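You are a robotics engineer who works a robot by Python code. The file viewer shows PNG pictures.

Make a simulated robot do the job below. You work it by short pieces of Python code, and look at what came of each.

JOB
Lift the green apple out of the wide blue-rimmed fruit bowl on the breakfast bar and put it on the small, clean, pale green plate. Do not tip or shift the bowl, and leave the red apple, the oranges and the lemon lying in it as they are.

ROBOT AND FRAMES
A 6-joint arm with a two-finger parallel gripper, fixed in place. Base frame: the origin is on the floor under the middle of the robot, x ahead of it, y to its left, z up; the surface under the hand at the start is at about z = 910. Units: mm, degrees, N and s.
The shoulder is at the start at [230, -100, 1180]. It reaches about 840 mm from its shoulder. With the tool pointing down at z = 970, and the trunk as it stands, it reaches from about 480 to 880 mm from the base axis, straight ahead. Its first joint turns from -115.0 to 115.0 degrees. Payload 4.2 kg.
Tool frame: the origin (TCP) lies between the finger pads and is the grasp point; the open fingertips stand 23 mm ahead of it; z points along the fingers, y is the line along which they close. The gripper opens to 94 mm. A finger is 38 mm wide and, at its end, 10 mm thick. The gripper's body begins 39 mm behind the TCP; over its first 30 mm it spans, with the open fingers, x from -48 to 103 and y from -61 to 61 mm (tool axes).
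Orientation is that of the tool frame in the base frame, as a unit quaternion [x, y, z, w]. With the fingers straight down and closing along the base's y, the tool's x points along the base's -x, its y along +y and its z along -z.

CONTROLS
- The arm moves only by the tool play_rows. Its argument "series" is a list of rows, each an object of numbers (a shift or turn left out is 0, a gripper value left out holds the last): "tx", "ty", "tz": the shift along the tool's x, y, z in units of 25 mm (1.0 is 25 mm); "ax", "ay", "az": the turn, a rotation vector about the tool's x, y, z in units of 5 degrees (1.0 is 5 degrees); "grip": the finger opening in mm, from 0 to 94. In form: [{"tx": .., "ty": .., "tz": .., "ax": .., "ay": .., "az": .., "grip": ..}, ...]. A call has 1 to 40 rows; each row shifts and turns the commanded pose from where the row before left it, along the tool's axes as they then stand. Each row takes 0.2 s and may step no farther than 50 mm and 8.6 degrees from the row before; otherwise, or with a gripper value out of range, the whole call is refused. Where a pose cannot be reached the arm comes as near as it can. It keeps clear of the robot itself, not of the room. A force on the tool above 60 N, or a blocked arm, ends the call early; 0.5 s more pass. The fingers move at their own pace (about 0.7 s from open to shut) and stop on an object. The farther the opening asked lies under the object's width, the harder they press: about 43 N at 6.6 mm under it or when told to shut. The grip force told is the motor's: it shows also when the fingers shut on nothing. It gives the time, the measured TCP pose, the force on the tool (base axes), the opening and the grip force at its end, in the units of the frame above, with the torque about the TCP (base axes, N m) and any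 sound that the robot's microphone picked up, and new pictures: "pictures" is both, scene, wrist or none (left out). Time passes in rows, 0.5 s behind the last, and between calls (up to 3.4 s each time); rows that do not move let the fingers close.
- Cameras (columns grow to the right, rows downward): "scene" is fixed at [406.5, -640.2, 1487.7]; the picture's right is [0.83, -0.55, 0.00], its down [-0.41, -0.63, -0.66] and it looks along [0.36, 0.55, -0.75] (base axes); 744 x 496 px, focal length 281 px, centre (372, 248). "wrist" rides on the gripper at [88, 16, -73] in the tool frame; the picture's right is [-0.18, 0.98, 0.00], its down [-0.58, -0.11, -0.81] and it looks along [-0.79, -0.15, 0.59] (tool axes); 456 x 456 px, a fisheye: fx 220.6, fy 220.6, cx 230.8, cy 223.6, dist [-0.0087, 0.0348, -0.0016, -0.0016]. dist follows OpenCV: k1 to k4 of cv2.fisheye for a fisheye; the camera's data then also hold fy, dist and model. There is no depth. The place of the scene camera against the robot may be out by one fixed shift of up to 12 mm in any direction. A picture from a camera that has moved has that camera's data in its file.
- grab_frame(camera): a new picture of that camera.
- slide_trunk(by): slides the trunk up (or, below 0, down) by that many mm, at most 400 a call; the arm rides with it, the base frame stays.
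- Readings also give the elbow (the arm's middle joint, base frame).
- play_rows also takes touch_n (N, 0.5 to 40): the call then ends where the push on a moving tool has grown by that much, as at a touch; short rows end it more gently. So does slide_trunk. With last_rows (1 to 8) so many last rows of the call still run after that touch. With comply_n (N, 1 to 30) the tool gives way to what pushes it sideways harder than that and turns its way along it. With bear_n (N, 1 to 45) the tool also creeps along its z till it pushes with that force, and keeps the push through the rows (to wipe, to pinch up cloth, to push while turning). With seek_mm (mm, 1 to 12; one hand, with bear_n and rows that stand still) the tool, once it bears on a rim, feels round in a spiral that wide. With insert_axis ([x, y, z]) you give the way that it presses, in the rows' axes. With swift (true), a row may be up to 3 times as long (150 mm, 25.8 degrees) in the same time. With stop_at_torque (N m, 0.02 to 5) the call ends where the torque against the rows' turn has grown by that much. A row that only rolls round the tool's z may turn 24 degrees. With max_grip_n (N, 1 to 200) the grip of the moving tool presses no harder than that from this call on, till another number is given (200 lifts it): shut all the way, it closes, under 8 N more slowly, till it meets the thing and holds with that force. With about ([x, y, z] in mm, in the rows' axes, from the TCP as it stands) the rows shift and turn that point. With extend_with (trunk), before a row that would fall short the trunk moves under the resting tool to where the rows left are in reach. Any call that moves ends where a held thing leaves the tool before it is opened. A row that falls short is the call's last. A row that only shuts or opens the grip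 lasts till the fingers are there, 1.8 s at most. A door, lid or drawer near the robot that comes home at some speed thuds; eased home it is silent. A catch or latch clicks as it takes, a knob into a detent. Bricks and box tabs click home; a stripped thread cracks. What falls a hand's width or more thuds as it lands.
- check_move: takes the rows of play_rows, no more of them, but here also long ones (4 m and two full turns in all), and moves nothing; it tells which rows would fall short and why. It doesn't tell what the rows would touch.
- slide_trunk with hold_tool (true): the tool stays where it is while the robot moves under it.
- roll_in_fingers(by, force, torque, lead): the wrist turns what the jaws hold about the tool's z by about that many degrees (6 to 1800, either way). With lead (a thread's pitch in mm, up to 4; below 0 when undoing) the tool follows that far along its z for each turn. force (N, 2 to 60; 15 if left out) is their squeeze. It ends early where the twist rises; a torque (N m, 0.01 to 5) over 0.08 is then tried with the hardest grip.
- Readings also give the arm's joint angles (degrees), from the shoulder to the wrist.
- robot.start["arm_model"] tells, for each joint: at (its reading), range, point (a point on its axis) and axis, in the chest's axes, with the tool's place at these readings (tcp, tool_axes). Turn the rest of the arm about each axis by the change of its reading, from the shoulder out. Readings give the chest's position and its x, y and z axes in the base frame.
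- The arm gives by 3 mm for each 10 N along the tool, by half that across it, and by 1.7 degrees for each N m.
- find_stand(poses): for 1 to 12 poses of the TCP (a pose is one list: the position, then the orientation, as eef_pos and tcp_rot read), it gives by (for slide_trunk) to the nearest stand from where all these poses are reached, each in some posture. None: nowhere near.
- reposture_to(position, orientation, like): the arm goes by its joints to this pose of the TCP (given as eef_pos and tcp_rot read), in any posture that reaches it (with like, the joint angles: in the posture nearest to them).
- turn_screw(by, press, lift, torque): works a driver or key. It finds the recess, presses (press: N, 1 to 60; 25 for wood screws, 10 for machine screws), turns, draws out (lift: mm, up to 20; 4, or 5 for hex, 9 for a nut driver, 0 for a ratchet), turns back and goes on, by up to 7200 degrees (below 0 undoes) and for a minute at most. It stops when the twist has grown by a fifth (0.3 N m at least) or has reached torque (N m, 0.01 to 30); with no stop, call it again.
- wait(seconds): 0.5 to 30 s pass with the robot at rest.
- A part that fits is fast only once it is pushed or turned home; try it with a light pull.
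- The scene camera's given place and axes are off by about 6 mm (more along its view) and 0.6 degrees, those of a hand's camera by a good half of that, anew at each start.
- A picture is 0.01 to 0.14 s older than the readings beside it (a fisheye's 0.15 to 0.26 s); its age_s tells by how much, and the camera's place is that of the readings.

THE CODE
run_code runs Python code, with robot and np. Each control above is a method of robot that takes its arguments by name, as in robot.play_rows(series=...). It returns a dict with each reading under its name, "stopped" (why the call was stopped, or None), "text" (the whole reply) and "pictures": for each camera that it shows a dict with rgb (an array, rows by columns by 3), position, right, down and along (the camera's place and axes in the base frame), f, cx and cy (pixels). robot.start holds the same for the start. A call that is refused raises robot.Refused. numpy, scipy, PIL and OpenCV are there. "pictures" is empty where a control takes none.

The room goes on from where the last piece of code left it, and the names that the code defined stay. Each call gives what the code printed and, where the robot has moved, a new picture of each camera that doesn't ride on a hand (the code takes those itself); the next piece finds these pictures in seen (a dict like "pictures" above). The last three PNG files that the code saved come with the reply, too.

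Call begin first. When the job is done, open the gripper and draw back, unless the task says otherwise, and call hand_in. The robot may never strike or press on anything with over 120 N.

Request:
begin()

```text
The code runs in /workdir/runs/start0.
clock: 0.0
eef_pos: [594.0, -105.3, 1187.7]
tcp_rot: [-0.001, 1.0, 0.0, 0.0]
contact_force: [-0.8, -0.5, 1.1]
ft_torque: [-0.01, -0.02, 0.02]
width: 93.8
grip_force: 0.1
joint angles: [0.7, 9.3, 0.0, 117.0, 0.0, 53.7, -0.7]
elbow: [321.3, -98.8, 1519.0]
trunk travel left (down, up): [-775.0, 215.0]
chest position: [229.7, -0.1, 1181.3]
chest axes: [[1.0, -0.0004, 0.0], [0.0004, 1.0, 0.0001], [0.0, -0.0001, 1.0]]
at 0 s; pictures: scene
```

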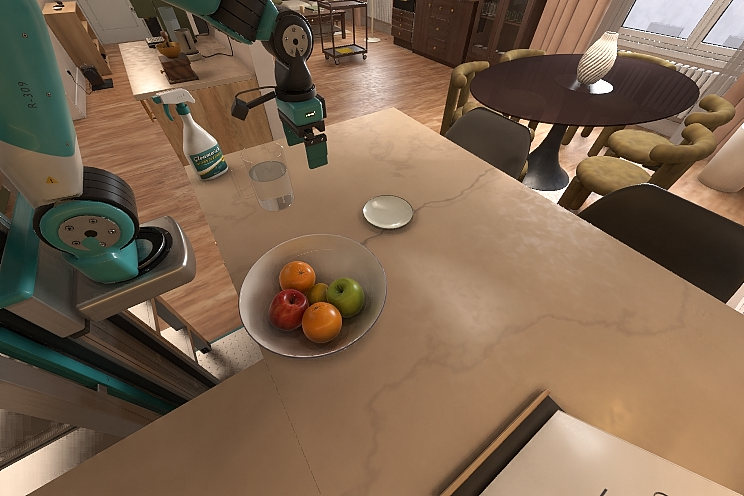

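```python
from PIL import Image
import cv2, json
print({k:(v if k!='pictures' else None) for k,v in robot.start.items()})
s=robot.grab_frame(camera='scene'); w=robot.grab_frame(camera='wrist')
print(s.keys())
S=s['pictures']['scene']; W=w['pictures']['wrist']
print({k:v for k,v in S.items() if k!='rgb'})
print({k:v for k,v in W.items() if k!='rgb'})
Image.fromarray(S['rgb']).crop((220,170,440,380)).resize((1100,1050),Image.LANCZOS).save('s.png')
Image.fromarray(W['rgb']).resize((912,912),Image.LANCZOS).save('w.png')
```

```text
{'stopped': None, 'text': 'clock: 0.0\neef_pos: [594.0, -105.3, 1187.7]\ntcp_rot: [-0.001, 1.0, 0.0, 0.0]\ncontact_force: [-0.8, -0.5, 1.1]\nft_torque: [-0.01, -0.02, 0.02]\nwidth: 93.8\ngrip_force: 0.1\njoint angles: [0.7, 9.3, 0.0, 117.0, 0.0, 53.7, -0.7]\nelbow: [321.3, -98.8, 1519.0]\ntrunk travel left (down, up): [-775.0, 215.0]\nchest position: [229.7, -0.1, 1181.3]\nchest axes: [[1.0, -0.0004, 0.0], [0.0004, 1.0, 0.0001], [0.0, -0.0001, 1.0]]', 'clock': 0.0, 'eef_pos': [594.0, -105.3, 1187.7], 'tcp_rot': [-0.001, 1.0, 0.0, 0.0], 'contact_force': [-0.8, -0.5, 1.1], 'ft_torque': [-0.01, -0.02, 0.02], 'width': 93.8, 'grip_force': 0.1, 'joint angles': [0.7, 9.3, 0.0, 117.0, 0.0, 53.7, -0.7], 'elbow': [321.3, -98.8, 1519.0], 'trunk travel left (down, up)': [-775.0, 215.0], 'chest position': [229.7, -0.1, 1181.3], 'chest axes': [[1.0, -0.0004, 0.0], [0.0004, 1.0, 0.0001], [0.0, -0.0001, 1.0]], 'pictures': None, 'arm_model': {'at': [0.71, 9.29, 0.0, 117.02, 0.03, 53.68, -0.74], 'range': [[-112.0, 112.0], [-18.0, 155.0], [0.0, 0.0], [2.0, 147.0], [-84.0, 84.0], [-115.0, 115.0], [-172.0, 172.0]], 'point': [[-0.1, -99.9, -99.9], [-0.1, -99.9, 0.1], [16.9, -100.1, 103.6], [92.4, -101.1, 339.4], [302.7, -103.7, 230.2], [364.0, -104.5, 185.1], [364.0,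 -104.5, 115.1]], 'axis': [[0.0, -0.0001, -1.0], [0.0123, 0.9999, -0.0001], [0.0, 0.0, 0.0], [0.0123, 0.9999, -0.0001], [-0.5921, 0.0073, -0.8058], [0.0128, 0.9999, -0.0004], [0.0001, -0.0004, -1.0]], 'slides': [False, False, False, False, False, False, False], 'tcp': [364.0, -104.5, 8.1], 'tool_axes': [[-1.0, -0.0001, -0.0001], [-0.0001, 1.0, -0.0004], [0.0001, -0.0004, -1.0]]}}
dict_keys(['stopped', 'text', 'taken', 'pictures'])
{'position': array([ 406.5, -640.2, 1487.7]), 'right': array([ 0.8344, -0.5512,  0.    ]), 'down': array([-0.4136, -0.626 , -0.6611]), 'along': array([ 0.3644,  0.5516, -0.7503]), 'f': 280.6, 'cx': 372.0, 'cy': 248.0, 'age_s': 0.035}
{'position': array([ 506.9,  -88.7, 1260.4]), 'right': array([ 0.184 ,  0.983 , -0.0011]), 'down': array([ 0.5801, -0.1076,  0.8074]), 'along': array([ 0.7935, -0.1492, -0.59  ]), 'f': 220.6, 'cx': 230.8, 'cy': 223.6, 'fy': 220.6, 'dist': array([-0.0087,  0.0348, -0.0016, -0.0016]), 'model': 'fisheye', 'age_s': 0.202}
at 0 s; pictures: s.png, w.png
```

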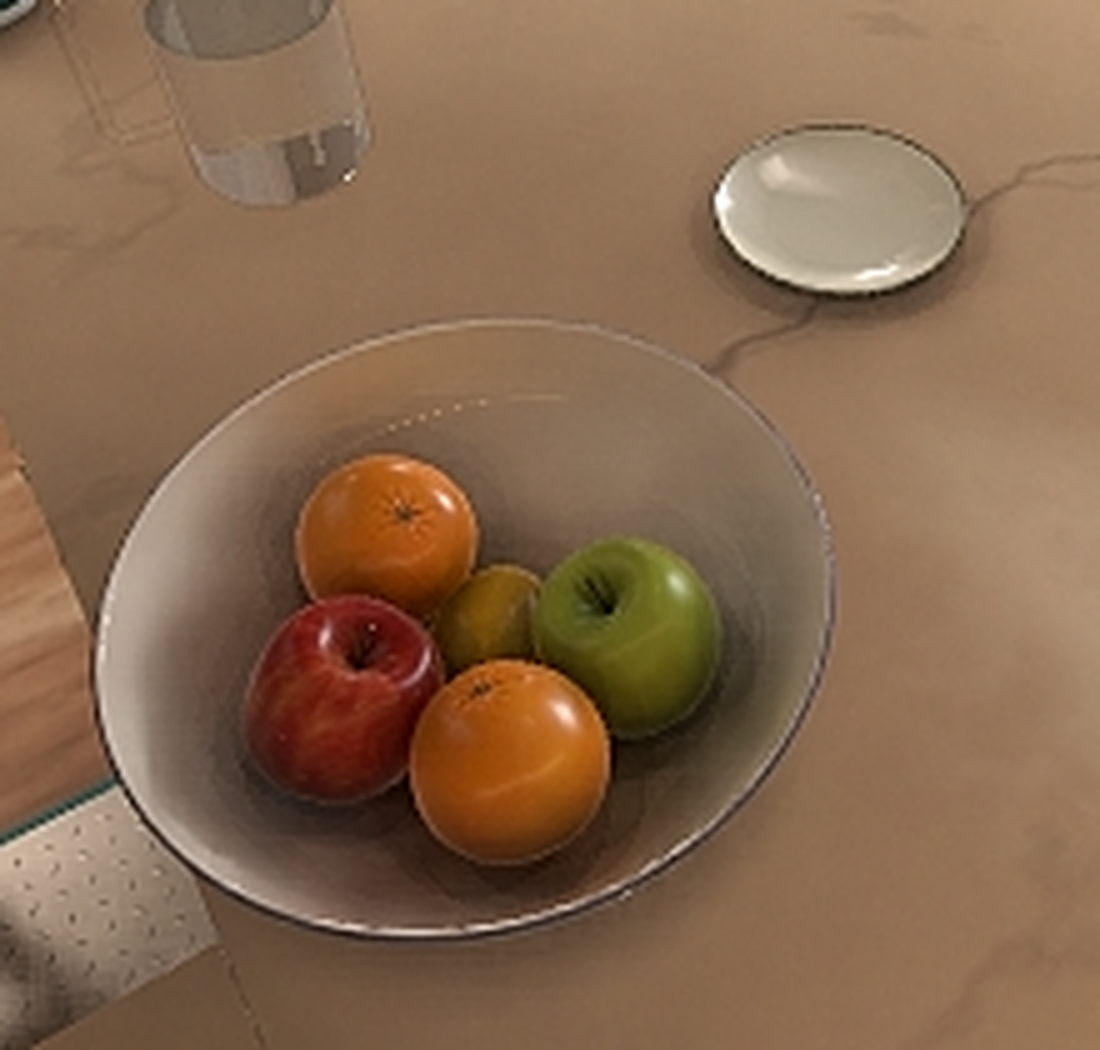

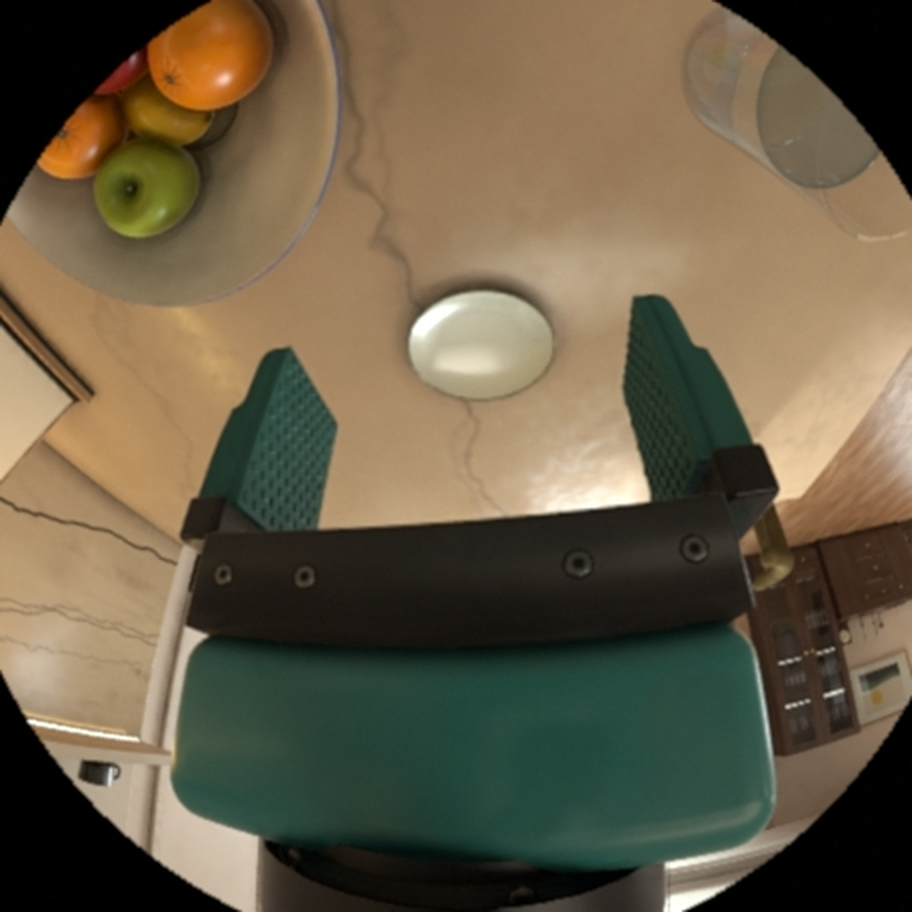

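```python
from scipy.spatial.transform import Rotation as Rot
from scipy.optimize import least_squares
np.set_printoptions(precision=2,suppress=True)
def ray(C,u,v):
    x=(u-C['cx'])/C['f']; y=(v-C['cy'])/C.get('fy',C['f'])
    if C.get('model')=='fisheye':
        td=np.hypot(x,y); k=C['dist']; t=td
        for _ in range(30):
            t=td/(1+k[0]*t**2+k[1]*t**4+k[2]*t**6+k[3]*t**8)
        d=np.array([np.sin(t)*x/max(td,1e-9),np.sin(t)*y/max(td,1e-9),np.cos(t)])
    else: d=np.array([x,y,1.])
    d=d[0]*C['right']+d[1]*C['down']+d[2]*C['along']
    return d/np.linalg.norm(d)
def proj(C,p):
    q=np.array(p,float)-C['position']; x,y,z=q@C['right'],q@C['down'],q@C['along']
    if C.get('model')=='fisheye':
        r=np.hypot(x,y); t=np.arctan2(r,z); k=C['dist']
        td=t*(1+k[0]*t**2+k[1]*t**4+k[2]*t**6+k[3]*t**8)
        return np.array([C['cx']+C['f']*td*x/r,C['cy']+C['fy']*td*y/r])
    return np.array([C['cx']+C['f']*x/z,C['cy']+C['f']*y/z])
def onz(C,u,v,z):
    d=ray(C,u,v); return C['position']+d*(z-C['position'][2])/d[2]
def tri(obs):
    A=np.zeros((3,3)); b=np.zeros(3)
    for C,u,v in obs:
        d=ray(C,u,v); M=np.eye(3)-np.outer(d,d); A+=M; b+=M@C['position']
    p=np.linalg.solve(A,b)
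    return p,[round(float(np.linalg.norm(np.cross(p-C['position'],ray(C,u,v)))),1) for C,u,v in obs]
def sz(a,b): return (220+a/5-0.5,170+b/5-0.5)
def wz(a,b): return (a/2-.5,b/2-.5)
print('green',tri([(S,*sz(626,637)),(W,*wz(146,188))]))
print('green stem',tri([(S,*sz(603,603)),(W,*wz(130,189))]))
print('orange far',tri([(S,*sz(388,542)),(W,*wz(211,48))]))
print('orange far stem',tri([(S,*sz(404,514)),(W,*wz(168,79))]))
print('orange near stem',tri([(S,*sz(482,690)),(W,*wz(62,134))]))
print('plate',tri([(S,*sz(840,210)),(W,*wz(481,344))]))
for n,(u,v) in dict(jug=(277,200),spray=(213,172),bowl=(313,300)).items(): print(n,onz(S,u,v,910))
rim=[sz(*p) for p in [(500,320),(700,370),(835,570),(760,780),(600,905),(420,938),(200,875),(95,670),(160,480),(300,370)]]
for z in (970,990,1010,1030):
    P=np.array([onz(S,*p,z) for p in rim]); f=least_squares(lambda c:np.hypot(P[:,0]-c[0],P[:,1]-c[1])-c[2],[550,-300,150]); 
    P2=np.array([onz(W,*wz(*p),z) for p in [(320,5),(340,100),(325,190),(280,260),(170,305),(60,270)]])
    print(z,f.x,np.hypot(P2[:,0]-f.x[0],P2[:,1]-f.x[1]))
```

```text
green (array([ 536.52, -338.22,  960.91]), [1.5, 1.5])
green stem (array([ 529.82, -332.06,  984.64]), [0.4, 0.4])
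orange far (array([ 469.61, -237.86,  964.97]), [1.0, 1.0])
orange far stem (array([ 477.59, -253.89,  998.64]), [1.2, 1.2])
orange near stem (array([ 468.13, -349.1 ,  997.44]), [1.1, 1.1])
plate (array([ 801.63, -124.28,  916.29]), [3.5, 3.5])
jug [544.9  126.15 910.  ]
spray [410.16 404.97 910.  ]
bowl [ 480.84 -275.18  910.  ]
970 [ 490.89 -279.21  159.26] [117.29 117.8  127.47 144.37 177.65 205.09]
990 [ 487.63 -293.16  153.11] [135.57 136.62 140.29 145.72 156.12 167.47]
1010 [ 484.37 -307.1   146.96] [154.25 155.62 155.1  151.56 139.8  131.48]
1030 [ 481.11 -321.05  140.8 ] [173.19 174.74 171.38 161.4  130.65  98.93]
at 0 s; pictures: none, as the robot has not moved
```

```python
last=robot.start
def pose(r=None):
    r=r or last
    return np.array(r['eef_pos'],float),Rot.from_quat(r['tcp_rot'])
R0=Rot.from_quat([0,1,0,0])
def mkrows(p0,Ra,p1,Rb,step=25,astep=5,grip=None):
    rv=(Ra.inv()*Rb).as_rotvec()
    n=int(max(1,np.ceil(np.linalg.norm(p1-p0)/step),np.ceil(np.degrees(np.linalg.norm(rv))/astep)))
    rows=[];R=Ra
    for i in range(n):
        t=R.inv().apply((p1-p0)/n)/25; a=np.degrees(rv/n)/5
        row=dict(tx=t[0],ty=t[1],tz=t[2],ax=a[0],ay=a[1],az=a[2])
        row={k:float(v) for k,v in row.items()}
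        if grip is not None: row['grip']=grip
        rows.append(row); R=R*Rot.from_rotvec(rv/n)
    return rows
def brief(r):
    print({k:r.get(k) for k in ('stopped','eef_pos','tcp_rot','contact_force','ft_torque','width','grip_force','joint angles')}, [l for l in r['text'].split('\n') if 'sound' in l.lower() or 'short' in l.lower()])
def move(p,R=None,step=25,astep=5,grip=None,**kw):
    global last
    p0,Ra=pose(); R=R or Ra
    rows=mkrows(p0,Ra,np.array(p,float),R,step,astep,grip)
    assert len(rows)<=40,len(rows)
    last=robot.play_rows(series=rows,**kw); brief(last); return last
def chk(p,R=None):
    p0,Ra=pose(); R=R or Ra
    print(robot.check_move(series=mkrows(p0,Ra,np.array(p,float),R))['text'])
def wrist(name=None,sc=2):
    C=robot.grab_frame(camera='wrist')['pictures']['wrist']
    if name: Image.fromarray(C['rgb']).resize((456*sc,456*sc),Image.LANCZOS).save(name)
    return C
def scene(name=None,box=(220,170,440,380),sc=5):
    C=robot.grab_frame(camera='scene')['pictures']['scene']
    if name: Image.fromarray(C['rgb']).crop(box).resize(((box[2]-box[0])*sc,(box[3]-box[1])*sc),Image.LANCZOS).save(name)
    return C
chk([520,-310,1170],R0)
move([520,-310,1170],R0)
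robot.wait(seconds=0.5)
W1=wrist('w1.png')
```

```text
every row is in reach
{'stopped': None, 'eef_pos': [519.3, -308.9, 1169.3], 'tcp_rot': [-0.001, 1.0, 0.001, 0.001], 'contact_force': [-0.2, -0.3, 0.3], 'ft_torque': [-0.01, 0.01, 0.0], 'width': 93.8, 'grip_force': 0.1, 'joint angles': [35.9, 9.8, 0.0, 120.3, -0.2, 49.9, -35.8]} []
at 3 s; pictures: scene, w1.png
```

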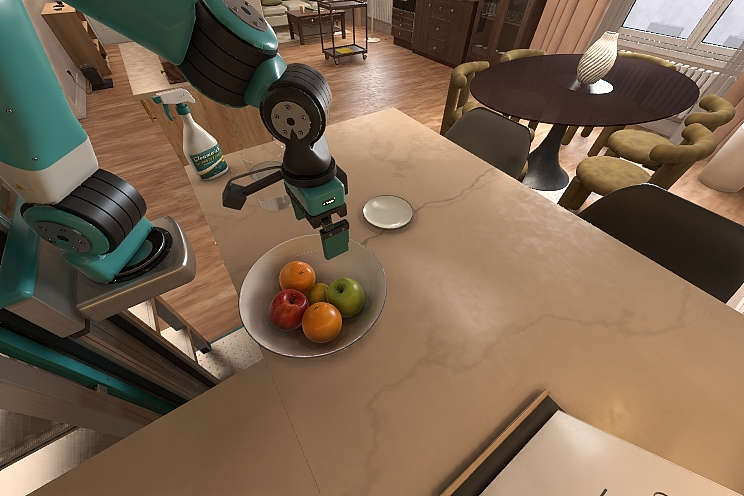

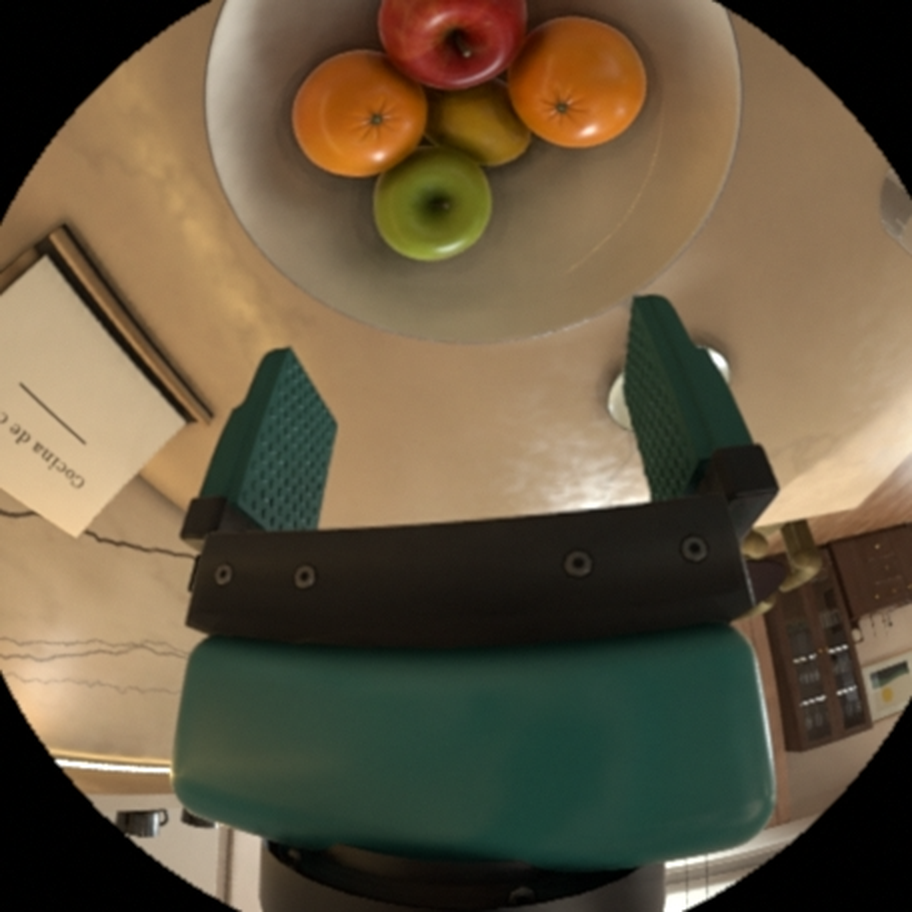

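```python
move([490,-335,1085],R0); robot.wait(seconds=0.5)
W2=wrist('w2.png')
move([560,-335,1085],R0); robot.wait(seconds=0.5)
W3=wrist('w3.png')
move([530,-260,1085],R0); robot.wait(seconds=0.5)
W4=wrist('w4.png')
```

```text
{'stopped': None, 'eef_pos': [489.8, -334.9, 1084.9], 'tcp_rot': [-0.001, 1.0, 0.0, 0.0], 'contact_force': [-1.1, 0.6, -0.3], 'ft_torque': [0.02, -0.02, 0.01], 'width': 93.8, 'grip_force': 0.0, 'joint angles': [42.2, 18.9, 0.0, 127.2, 0.0, 33.9, -42.2]} []
{'stopped': None, 'eef_pos': [559.2, -335.8, 1085.0], 'tcp_rot': [-0.001, 1.0, 0.0, -0.001], 'contact_force': [-0.1, -0.1, 0.5], 'ft_torque': [0.02, -0.01, -0.04], 'width': 93.8, 'grip_force': 0.1, 'joint angles': [35.4, 25.4, 0.0, 115.7, 0.1, 39.0, -35.4]} []
{'stopped': None, 'eef_pos': [530.5, -259.9, 1085.0], 'tcp_rot': [0.004, 1.0, 0.0, 0.0], 'contact_force': [-0.4, 0.2, 0.8], 'ft_torque': [-0.01, -0.01, -0.02], 'width': 93.8, 'grip_force': 0.1, 'joint angles': [27.8, 17.6, 0.0, 129.3, 0.1, 33.0, -27.3]} []
at 8 s; pictures: scene, w2.png, w3.png, w4.png
```

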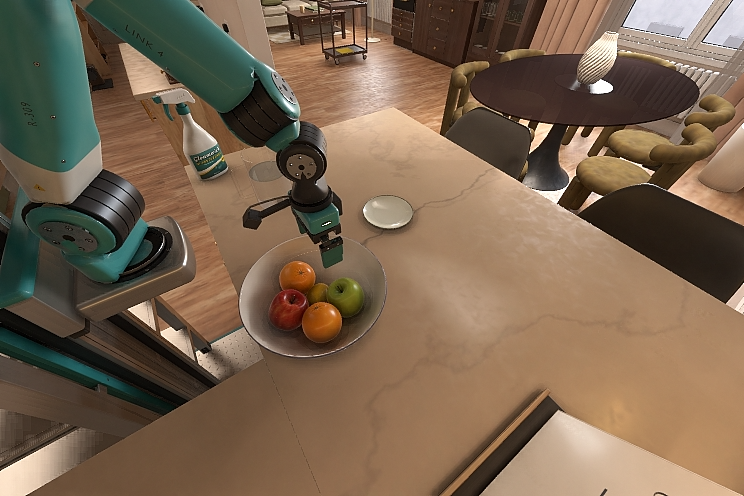

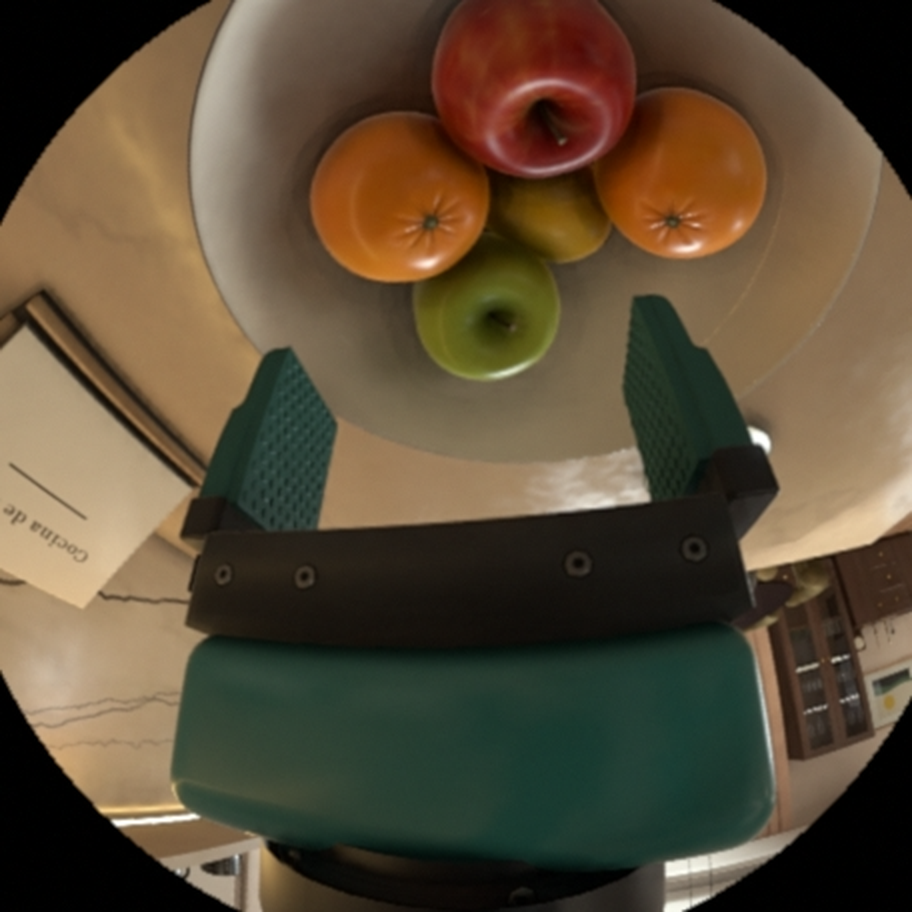

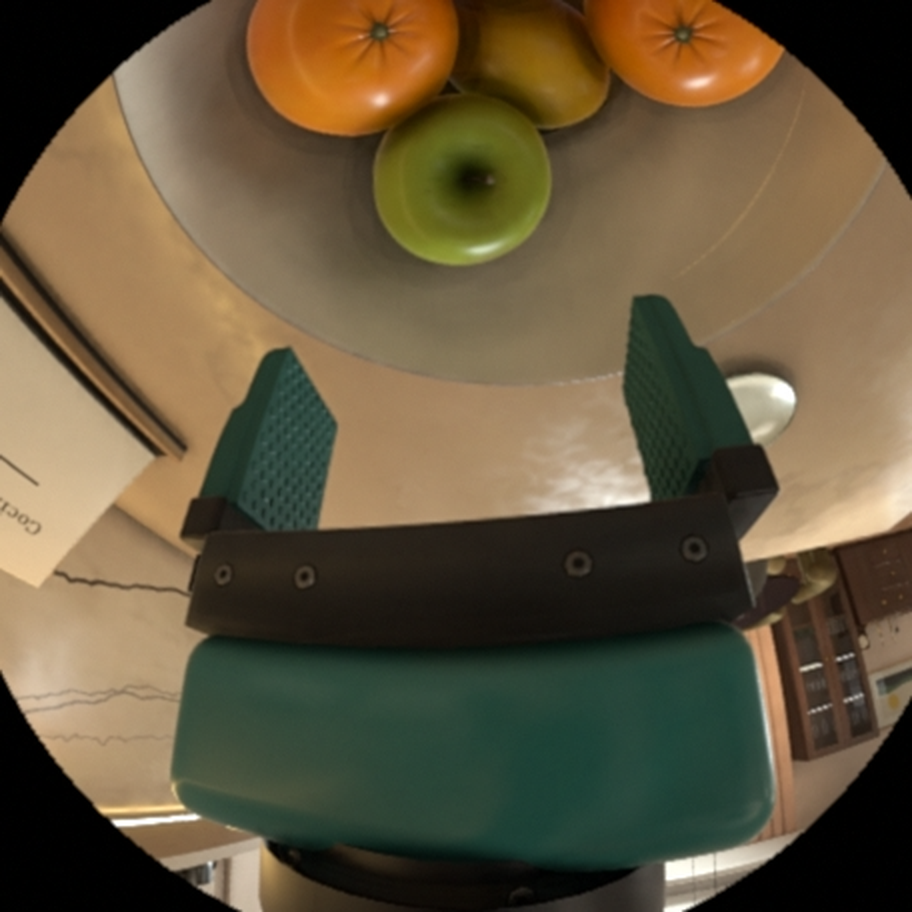

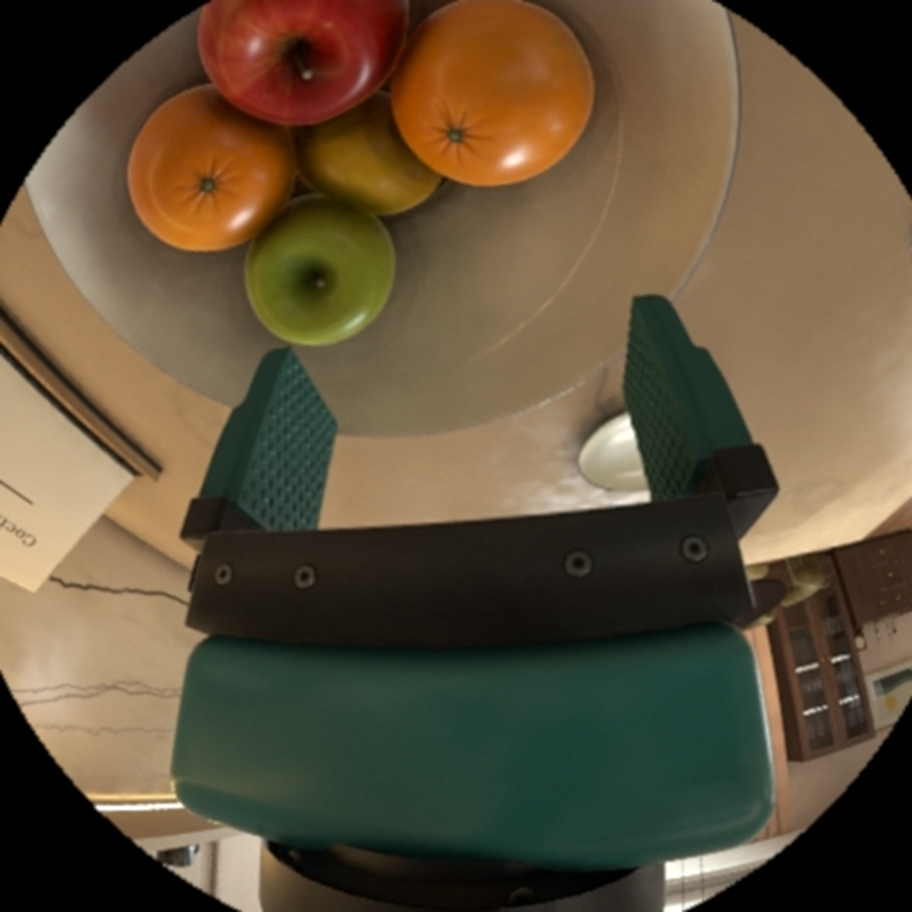

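```python
print('gstem tip',tri([(W1,*wz(445,206)),(W2,*wz(512,326)),(W3,*wz(490,181)),(W4,*wz(320,284))]))
print('oN stem',tri([(W1,*wz(376,120)),(W2,*wz(431,223)),(W3,*wz(380,33)),(W4,*wz(208,185)),(W,*wz(62,134))]))
print('oF stem',tri([(W1,*wz(562,107)),(W2,*wz(673,222)),(W3,*wz(683,34)),(W4,*wz(456,135)),(W,*wz(168,79))]))
print('red stem',tri([(W1,*wz(467,53)),(W2,*wz(562,141)),(W4,*wz(307,74))]))
def fitsph(obs,x0):
    D=[(C['position'],ray(C,*wz(*p))) for C,ps in obs for p in ps]
    f=least_squares(lambda c:[np.linalg.norm(np.cross(c[:3]-o,d))-c[3] for o,d in D],x0)
    return f.x,np.std(f.fun),f.fun
G=[(W1,[(374,205),(492,203),(433,261),(433,147),(391,246),(475,245),(476,163)]),
(W2,[(414,305),(560,305),(487,380),(437,360),(540,358),(540,258)]),
(W3,[(374,180),(551,180),(462,266),(465,94),(398,240),(527,238),(525,118),(398,122)]),
(W4,[(245,272),(396,268),(318,346),(320,195),(268,325),(374,322),(374,216)]),
(W,[(94,190),(200,185),(142,238),(150,138)])]
print('green',fitsph(G,[536,-338,961,38]))
ON=[(W1,[(293,118),(358,177),(355,50),(427,115)]),(W2,[(311,198),(395,282),(395,111),(489,200)]),(W3,[(247,42),(350,135),(459,35)]),(W4,[(128,175),(205,251),(297,165),(160,105)])]
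print('oN',fitsph(ON,[468,-360,961,38]))
OF=[(W1,[(508,85),(646,82),(580,148),(577,17)]),(W2,[(766,175),(685,258),(680,87),(595,175)]),(W3,[(690,106)]),(W4,[(594,90),(490,186),(391,95)])]
print('oF',fitsph(OF,[468,-240,961,38]))
RA=[(W1,[(378,25),(527,15),(452,89)]),(W2,[(432,80),(636,75),(538,178)]),(W4,[(198,40),(300,125),(409,20)])]
print('red',fitsph(RA,[420,-300,961,38]))
RIM=[(W1,[(206,100),(225,205),(290,285),(470,343),(650,280),(740,110)]),(W2,[(190,150),(215,295),(420,450),(520,463),(820,325),(880,170)]),(W3,[(115,80),(170,210),(400,370),(520,385),(800,270)]),(W4,[(30,200),(150,365),(400,436),(560,395),(715,230),(738,100)])]
f=least_squares(lambda c:[np.linalg.norm(onz(C,*wz(*p),c[2])[:2]-c[:2])-c[3] for C,ps in RIM for p in ps],[486,-300,1000,150]); print('rim',f.x,np.std(f.fun))
print('lemon',tri([(W1,*wz(480,125)),(W2,*wz(550,212)),(W3,*wz(530,60)),(W4,*wz(372,155))]))
```

```text
gstem tip (array([ 529.72, -319.95,  996.15]), [0.6, 1.0, 0.5, 1.1])
oN stem (array([ 469.67, -343.49, 1002.41]), [1.0, 1.0, 0.4, 0.8, 0.7])
oF stem (array([ 479.4 , -250.54, 1002.86]), [1.2, 1.3, 0.1, 1.1, 0.8])
red stem (array([ 446.04, -292.47,  997.18]), [1.2, 0.7, 0.7])
green (array([ 538.09, -331.2 ,  967.18,   38.21]), np.float64(0.9801646403048486), array([-1.78,  0.56, -0.58, -0.06, -0.81,  0.81,  1.28,  0.88, -1.5 ,
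       -0.53,  0.26, -1.33, -0.69, -0.5 , -0.55, -0.1 ,  0.44, -0.11,
       -0.76,  0.41, -0.19, -0.32,  0.03,  0.92, -0.52, -0.19,  0.82,
       -0.61,  3.18,  1.97,  0.28, -0.72]))
oN (array([ 469.09, -359.36,  966.65,   38.94]), np.float64(0.717622817902943), array([-1.17, -0.32,  0.34,  1.09,  0.97,  0.06,  0.14, -0.97,  0.83,
       -0.84,  0.11, -0.09,  0.86, -0.04, -0.96]))
oF (array([ 472.37, -234.04,  966.2 ,   39.16]), np.float64(0.6427795298449339), array([-1.03,  0.59,  0.19, -0.2 , -0.69, -0.1 ,  0.61,  0.26, -0.96,
       -0.19,  1.21,  0.32]))
red (array([ 428.63, -296.58,  969.64,   38.68]), np.float64(0.7035553759346932), array([-1.04,  0.93, -0.77,  0.64, -0.78, -0.11,  0.38,  0.86, -0.12]))
rim [ 487.85 -296.69 1003.79  145.74] 1.575240938441546
lemon (array([ 493.24, -293.04,  951.06]), [1.9, 1.6, 2.5, 1.2])
at 8 s; pictures: none, as the robot has not moved
```

```python
print('cavity',tri([(W1,*wz(437,205)),(W2,*wz(497,318)),(W3,*wz(473,179)),(W4,*wz(314,272))]))
Rt=Rot.from_euler('y',25,degrees=True)*R0
print(Rt.as_matrix())
chk([590,-335,1100],Rt)
move([590,-335,1100],Rt); robot.wait(seconds=0.5)
W5=wrist('w5.png')
move([590,-275,1100],Rt); robot.wait(seconds=0.5)
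W6=wrist('w6.png')
def ortho(C,z,x0=400,x1=640,y0=-440,y1=-180,sc=4):
    # picture: right=+y, down=+x
    ys,xs=np.meshgrid(np.arange(y0,y1,1/sc),np.arange(x0,x1,1/sc))
    q=np.stack([xs,ys,np.full_like(xs,z)],-1)-C['position']
    x,y,zz=q@C['right'],q@C['down'],q@C['along']
    r=np.hypot(x,y); t=np.arctan2(r,zz); k=C['dist']; td=t*(1+k[0]*t**2+k[1]*t**4+k[2]*t**6+k[3]*t**8)
    im=cv2.remap(C['rgb'],(C['cx']+C['f']*td*x/r).astype('f'),(C['cy']+C['fy']*td*y/r).astype('f'),cv2.INTER_CUBIC)
    im=np.ascontiguousarray(im)
    for X in range(int(np.ceil(x0/20)*20),x1,20):
        cv2.line(im,(0,int((X-x0)*sc)),(im.shape[1],int((X-x0)*sc)),(90,90,255),1); cv2.putText(im,str(X),(2,int((X-x0)*sc)-2),0,.45,(255,255,255))
    for Y in range(int(np.ceil(y0/20)*20),y1,20):
        cv2.line(im,(int((Y-y0)*sc),0),(int((Y-y0)*sc),im.shape[0]),(90,90,255),1); cv2.putText(im,str(Y),(int((Y-y0)*sc)+2,12),0,.45,(255,255,255))
    return im
Image.fromarray(ortho(W5,967)).save('o5.png')
print(W5['position'],W6['position'])
```

```text
cavity (array([ 531.47, -326.27,  984.62]), [1.3, 1.1, 0.5, 1.3])
[[-0.91  0.   -0.42]
 [ 0.    1.    0.  ]
 [ 0.42  0.   -0.91]]
every row is in reach
{'stopped': None, 'eef_pos': [591.3, -335.0, 1100.6], 'tcp_rot': [0.002, 0.976, 0.003, -0.216], 'contact_force': [-0.5, 1.0, 0.9], 'ft_torque': [-0.02, -0.01, -0.03], 'width': 93.8, 'grip_force': 0.1, 'joint angles': [24.2, 38.0, 0.0, 93.4, 28.6, 69.3, -49.1]} []
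{'stopped': None, 'eef_pos': [588.4, -274.8, 1099.6], 'tcp_rot': [-0.001, 0.976, -0.005, -0.218], 'contact_force': [0.4, -0.1, 0.7], 'ft_torque': [0.0, 0.0, 0.03], 'width': 93.8, 'grip_force': 0.0, 'joint angles': [18.2, 33.9, 0.0, 101.2, 21.7, 67.4, -36.8]} []
[ 541.9 -317.6 1202.9] [ 540.4 -257.2 1201.6]
at 11 s; pictures: scene, w5.png, w6.png, o5.png
```

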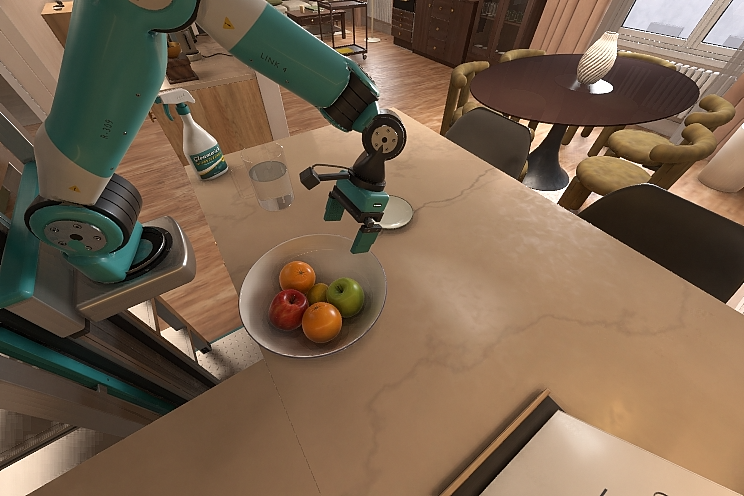

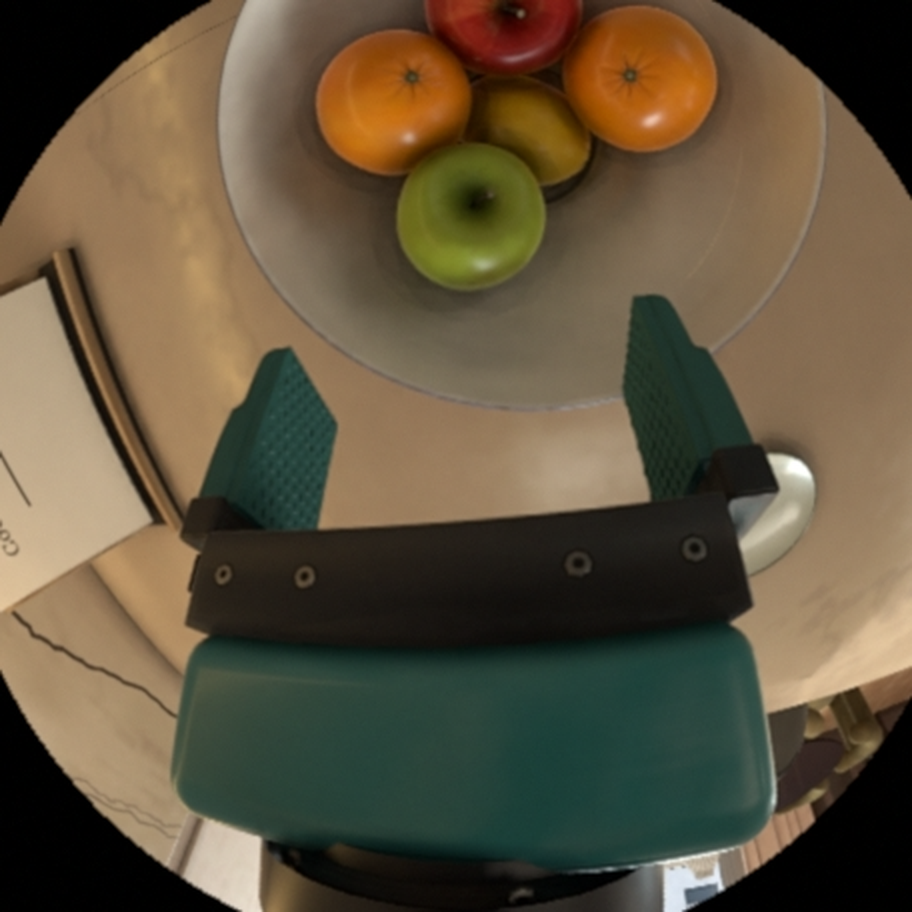

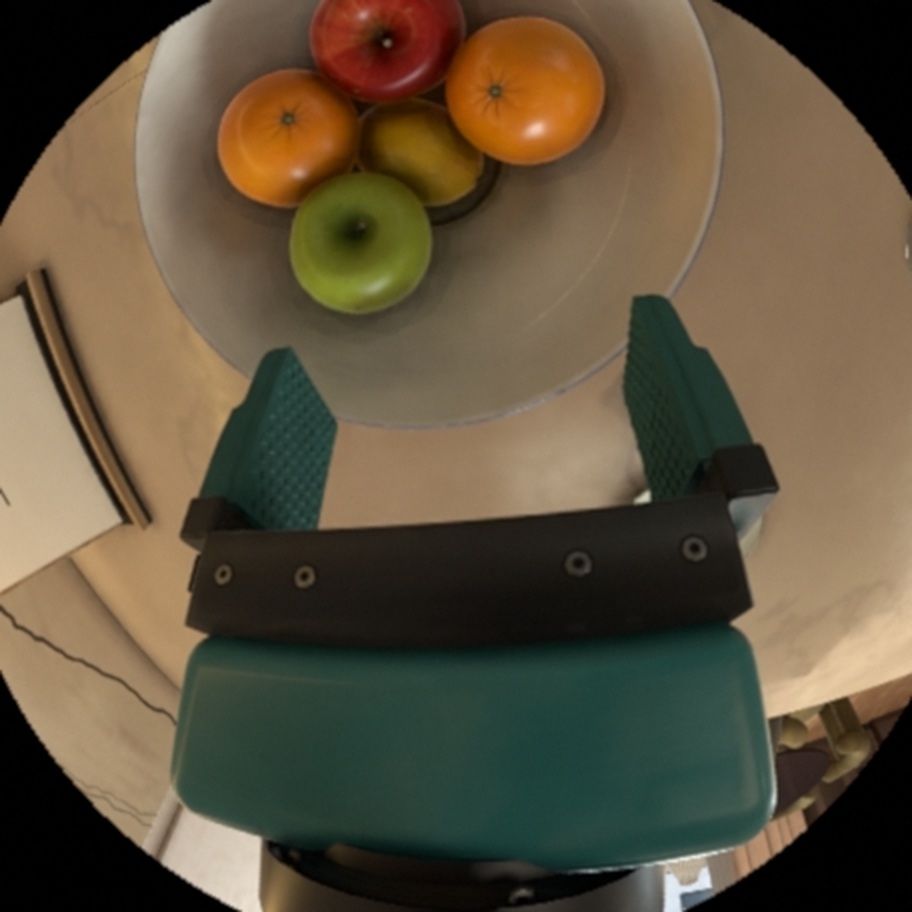

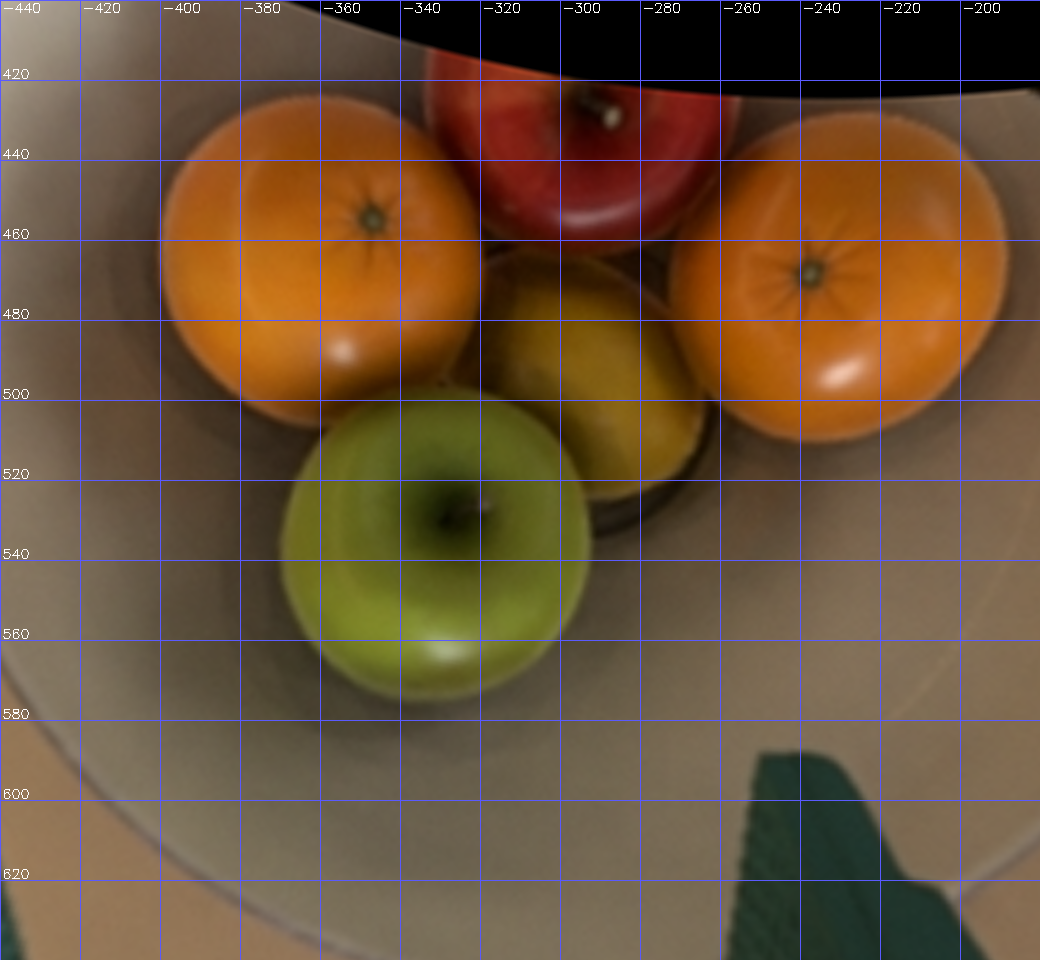

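```python
chk([740,-170,1080],R0)
move([740,-190,1090],R0); robot.wait(seconds=0.5)
P1=wrist('p1.png')
move([790,-125,1040],R0); robot.wait(seconds=0.5)
P2=wrist('p2.png')
move([715,-110,1030],R0); robot.wait(seconds=0.5)
P3=wrist('p3.png')
```

```text
every row is in reach
{'stopped': None, 'eef_pos': [740.7, -191.0, 1090.3], 'tcp_rot': [-0.001, 1.0, 0.002, 0.002], 'contact_force': [-0.7, -0.6, 1.2], 'ft_torque': [-0.02, -0.02, -0.02], 'width': 93.8, 'grip_force': 0.0, 'joint angles': [10.0, 39.4, 0.0, 88.0, -0.3, 52.4, -9.9]} []
{'stopped': None, 'eef_pos': [790.7, -125.0, 1039.7], 'tcp_rot': [-0.001, 1.0, -0.004, -0.004], 'contact_force': [-0.7, 0.3, -1.0], 'ft_torque': [0.02, -0.01, 0.02], 'width': 93.8, 'grip_force': 0.1, 'joint angles': [2.2, 50.4, 0.0, 76.7, 0.7, 53.2, -2.8]} []
{'stopped': None, 'eef_pos': [715.4, -108.0, 1029.9], 'tcp_rot': [0.002, 1.0, 0.001, 0.003], 'contact_force': [0.4, -0.1, -0.1], 'ft_torque': [0.0, -0.01, -0.01], 'width': 93.8, 'grip_force': 0.0, 'joint angles': [0.9, 40.9, 0.0, 99.0, -0.1, 39.8, -0.6]} []
at 17 s; pictures: scene, p1.png, p2.png, p3.png
```

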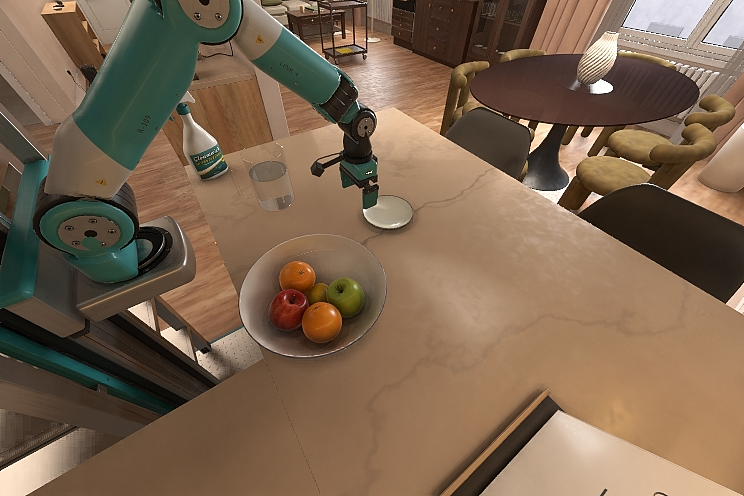

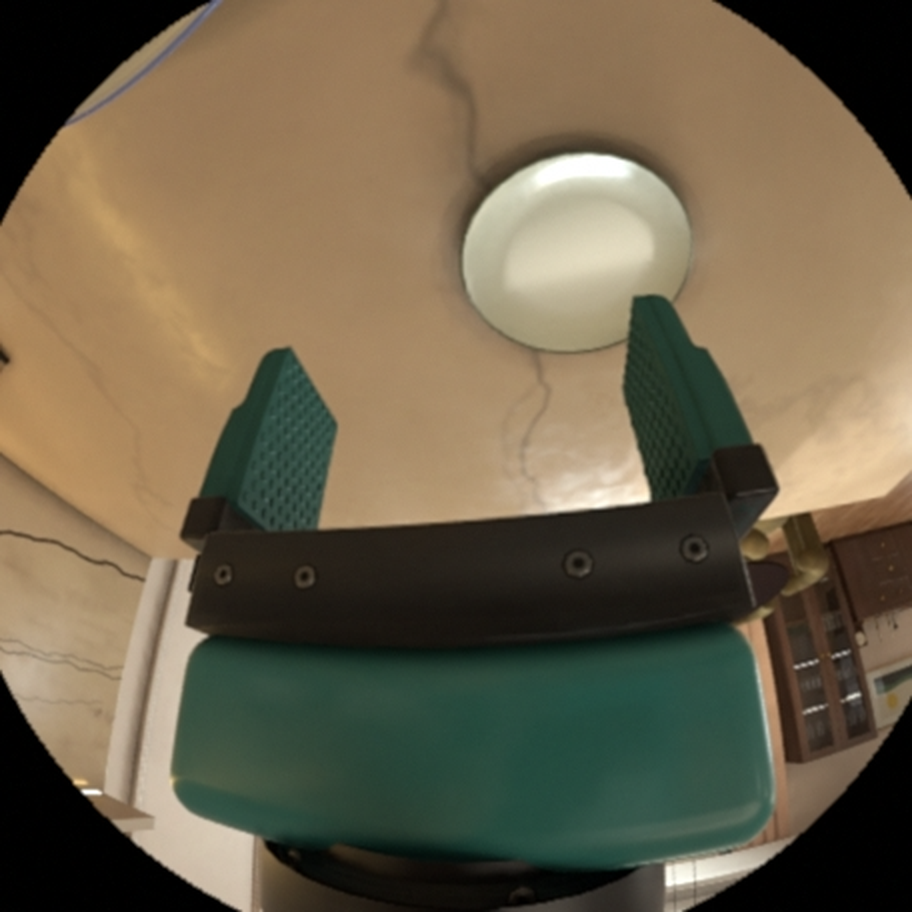

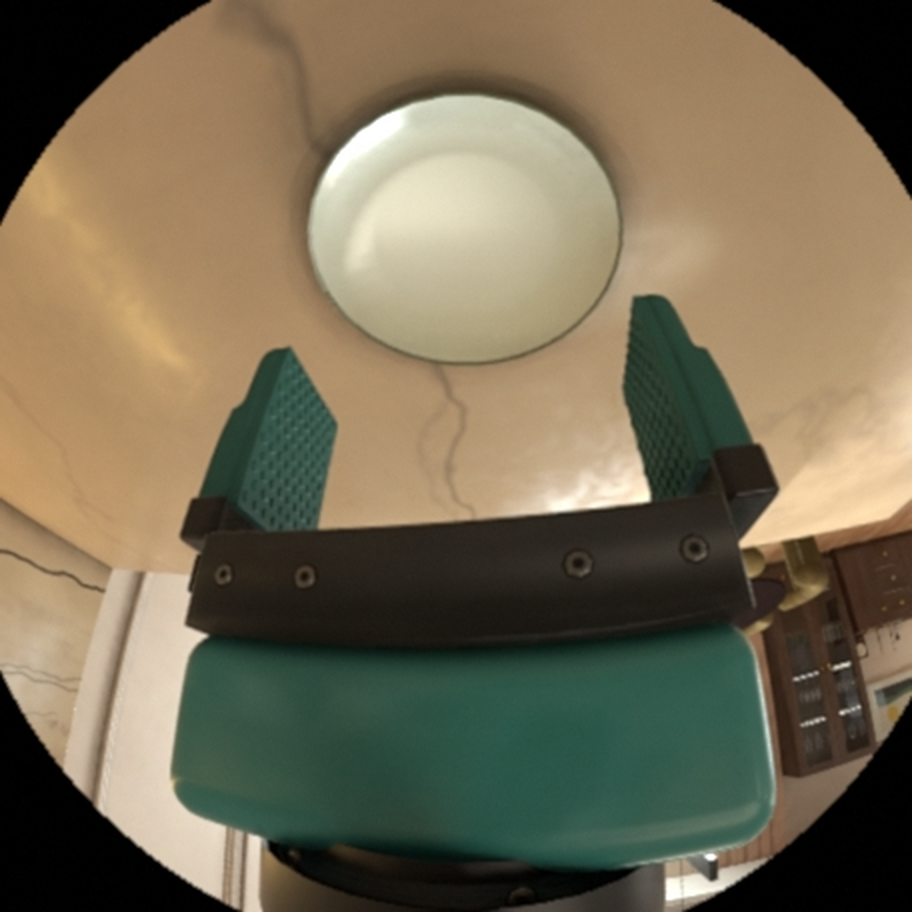

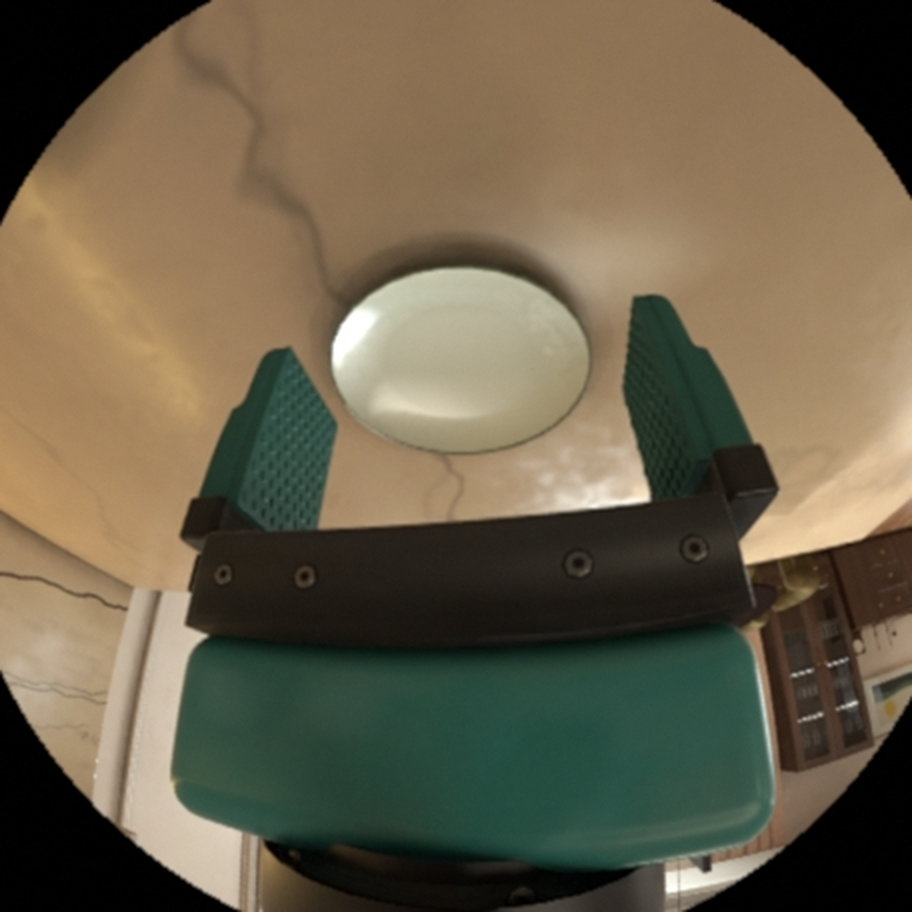

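```python
PL=[(P1,[(462,260),(691,243),(585,152),(570,352),(500,185),(495,325),(660,180)]),(P2,[(308,232),(622,228),(465,93),(468,364),(355,132),(575,132),(355,328),(578,322)]),(P3,[(331,360),(591,357),(462,266),(465,453),(370,292),(555,295),(370,427),(555,424)]),(W,[(408,345),(555,342),(481,290),(481,400)])]
f=least_squares(lambda c:[np.linalg.norm(onz(C,*wz(*p),c[2])[:2]-c[:2])-c[3] for C,ps in PL for p in ps],[800,-124,925,75]); print('plate',f.x,np.std(f.fun)); plate=f.x
G2=G[:4]+[(W5,[(397,217),(546,215),(470,142),(470,291),(419,268),(524,267),(524,163),(420,163)]),(W6,[(290,245),(432,242),(360,172),(360,314),(310,293),(411,292),(411,192),(311,193)])]
g=fitsph(G2,[536,-338,961,38]); print(g[:2]); A=g[0][:3]
print('cavity',tri([(W1,*wz(437,205)),(W2,*wz(497,318)),(W3,*wz(473,179)),(W4,*wz(314,272)),(W5,*wz(477,203)),(W6,*wz(355,233))]))
def box(x,y,z,n=7):
    return np.array(np.meshgrid(np.linspace(*x,n),np.linspace(*y,n),np.linspace(*z,n*2))).reshape(3,-1).T
def clear(p,R,op):
    pts=np.vstack([box((-19,19),(s*op/2,s*(op/2+10)),(0,23)) for s in (1,-1)]+[box((-19,19),(s*op/2,s*(op/2+15)),(-39,0)) for s in (1,-1)]+[box((-48,103),(-61,61),(-69,-39),15)])
    P=p+R.apply(pts); o={}
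    r=np.hypot(P[:,0]-488,P[:,1]+297); m=r<148
    o['wall']=np.min(((P[:,2]-(908+96*(r/146)**2))/np.hypot(1,2*96*r/146**2))[m])
    for n,c,rr in [('oN',(468,-359.5,967),40),('oF',(472,-234,966),40),('red',(429,-296.6,970),40),('green',A,38.3)]:
        o[n]=np.min(np.linalg.norm(P-c,axis=1))-rr
    a=np.array([488,-299,948]); b=np.array([499,-286,948]); t=np.clip((P-a)@(b-a)/((b-a)@(b-a)),0,1)
    o['lemon']=np.min(np.linalg.norm(P-a-t[:,None]*(b-a),axis=1))-28
    return {k:round(float(v),1) for k,v in o.items()}
for yaw in (0,-5,-10):
  for tilt in (0,8,14):
    R=Rot.from_euler('z',yaw,degrees=True)*Rot.from_euler('x',-tilt,degrees=True)*R0
    p=A+R.apply([-2,0,-11])
    print(yaw,tilt,p,R.apply([0,0,1]),clear(p,R,88))
```

```text
plate [ 800.54 -123.98  923.75   73.6 ] 0.8540249019852172
(array([ 536.48, -330.6 ,  970.09,   37.67]), np.float64(0.8476079270558201))
cavity (array([ 530.6 , -326.19,  986.46]), [1.5, 1.1, 0.6, 1.4, 0.6, 1.4])
0 0 [ 538.48 -330.6   981.09] [ 0.  0. -1.] {'wall': -4.4, 'oN': 13.2, 'oF': 22.4, 'red': 10.5, 'green': 5.7, 'lemon': -5.2}
0 8 [ 538.48 -329.07  980.99] [ 0.   -0.14 -0.99] {'wall': 0.4, 'oN': 13.9, 'oF': 13.9, 'red': 5.8, 'green': 5.7, 'lemon': -7.2}
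0 14 [ 538.48 -327.94  980.77] [ 0.   -0.24 -0.97] {'wall': 4.3, 'oN': 14.1, 'oF': 5.7, 'red': 2.4, 'green': 5.7, 'lemon': -7.5}
-5 0 [ 538.47 -330.77  981.09] [ 0.  0. -1.] {'wall': -3.3, 'oN': 9.6, 'oF': 21.8, 'red': 10.9, 'green': 5.7, 'lemon': -1.6}
-5 8 [ 538.6  -329.25  980.99] [-0.01 -0.14 -0.99] {'wall': 1.5, 'oN': 9.7, 'oF': 10.9, 'red': 7.6, 'green': 5.7, 'lemon': -3.4}
-5 14 [ 538.7  -328.12  980.77] [-0.02 -0.24 -0.97] {'wall': 5.5, 'oN': 9.9, 'oF': 2.7, 'red': 5.1, 'green': 5.7, 'lemon': -3.8}
-10 0 [ 538.45 -330.94  981.09] [ 0.  0. -1.] {'wall': -2.0, 'oN': 5.6, 'oF': 18.8, 'red': 11.3, 'green': 5.7, 'lemon': 2.2}
-10 8 [ 538.71 -329.44  980.99] [-0.02 -0.14 -0.99] {'wall': 2.8, 'oN': 5.6, 'oF': 8.1, 'red': 9.3, 'green': 5.7, 'lemon': 0.3}
-10 14 [ 538.91 -328.32  980.77] [-0.04 -0.24 -0.97] {'wall': 6.9, 'oN': 5.8, 'oF': -0.1, 'red': 7.8, 'green': 5.7, 'lemon': -0.2}
at 17 s; pictures: none, as the robot has not moved
```

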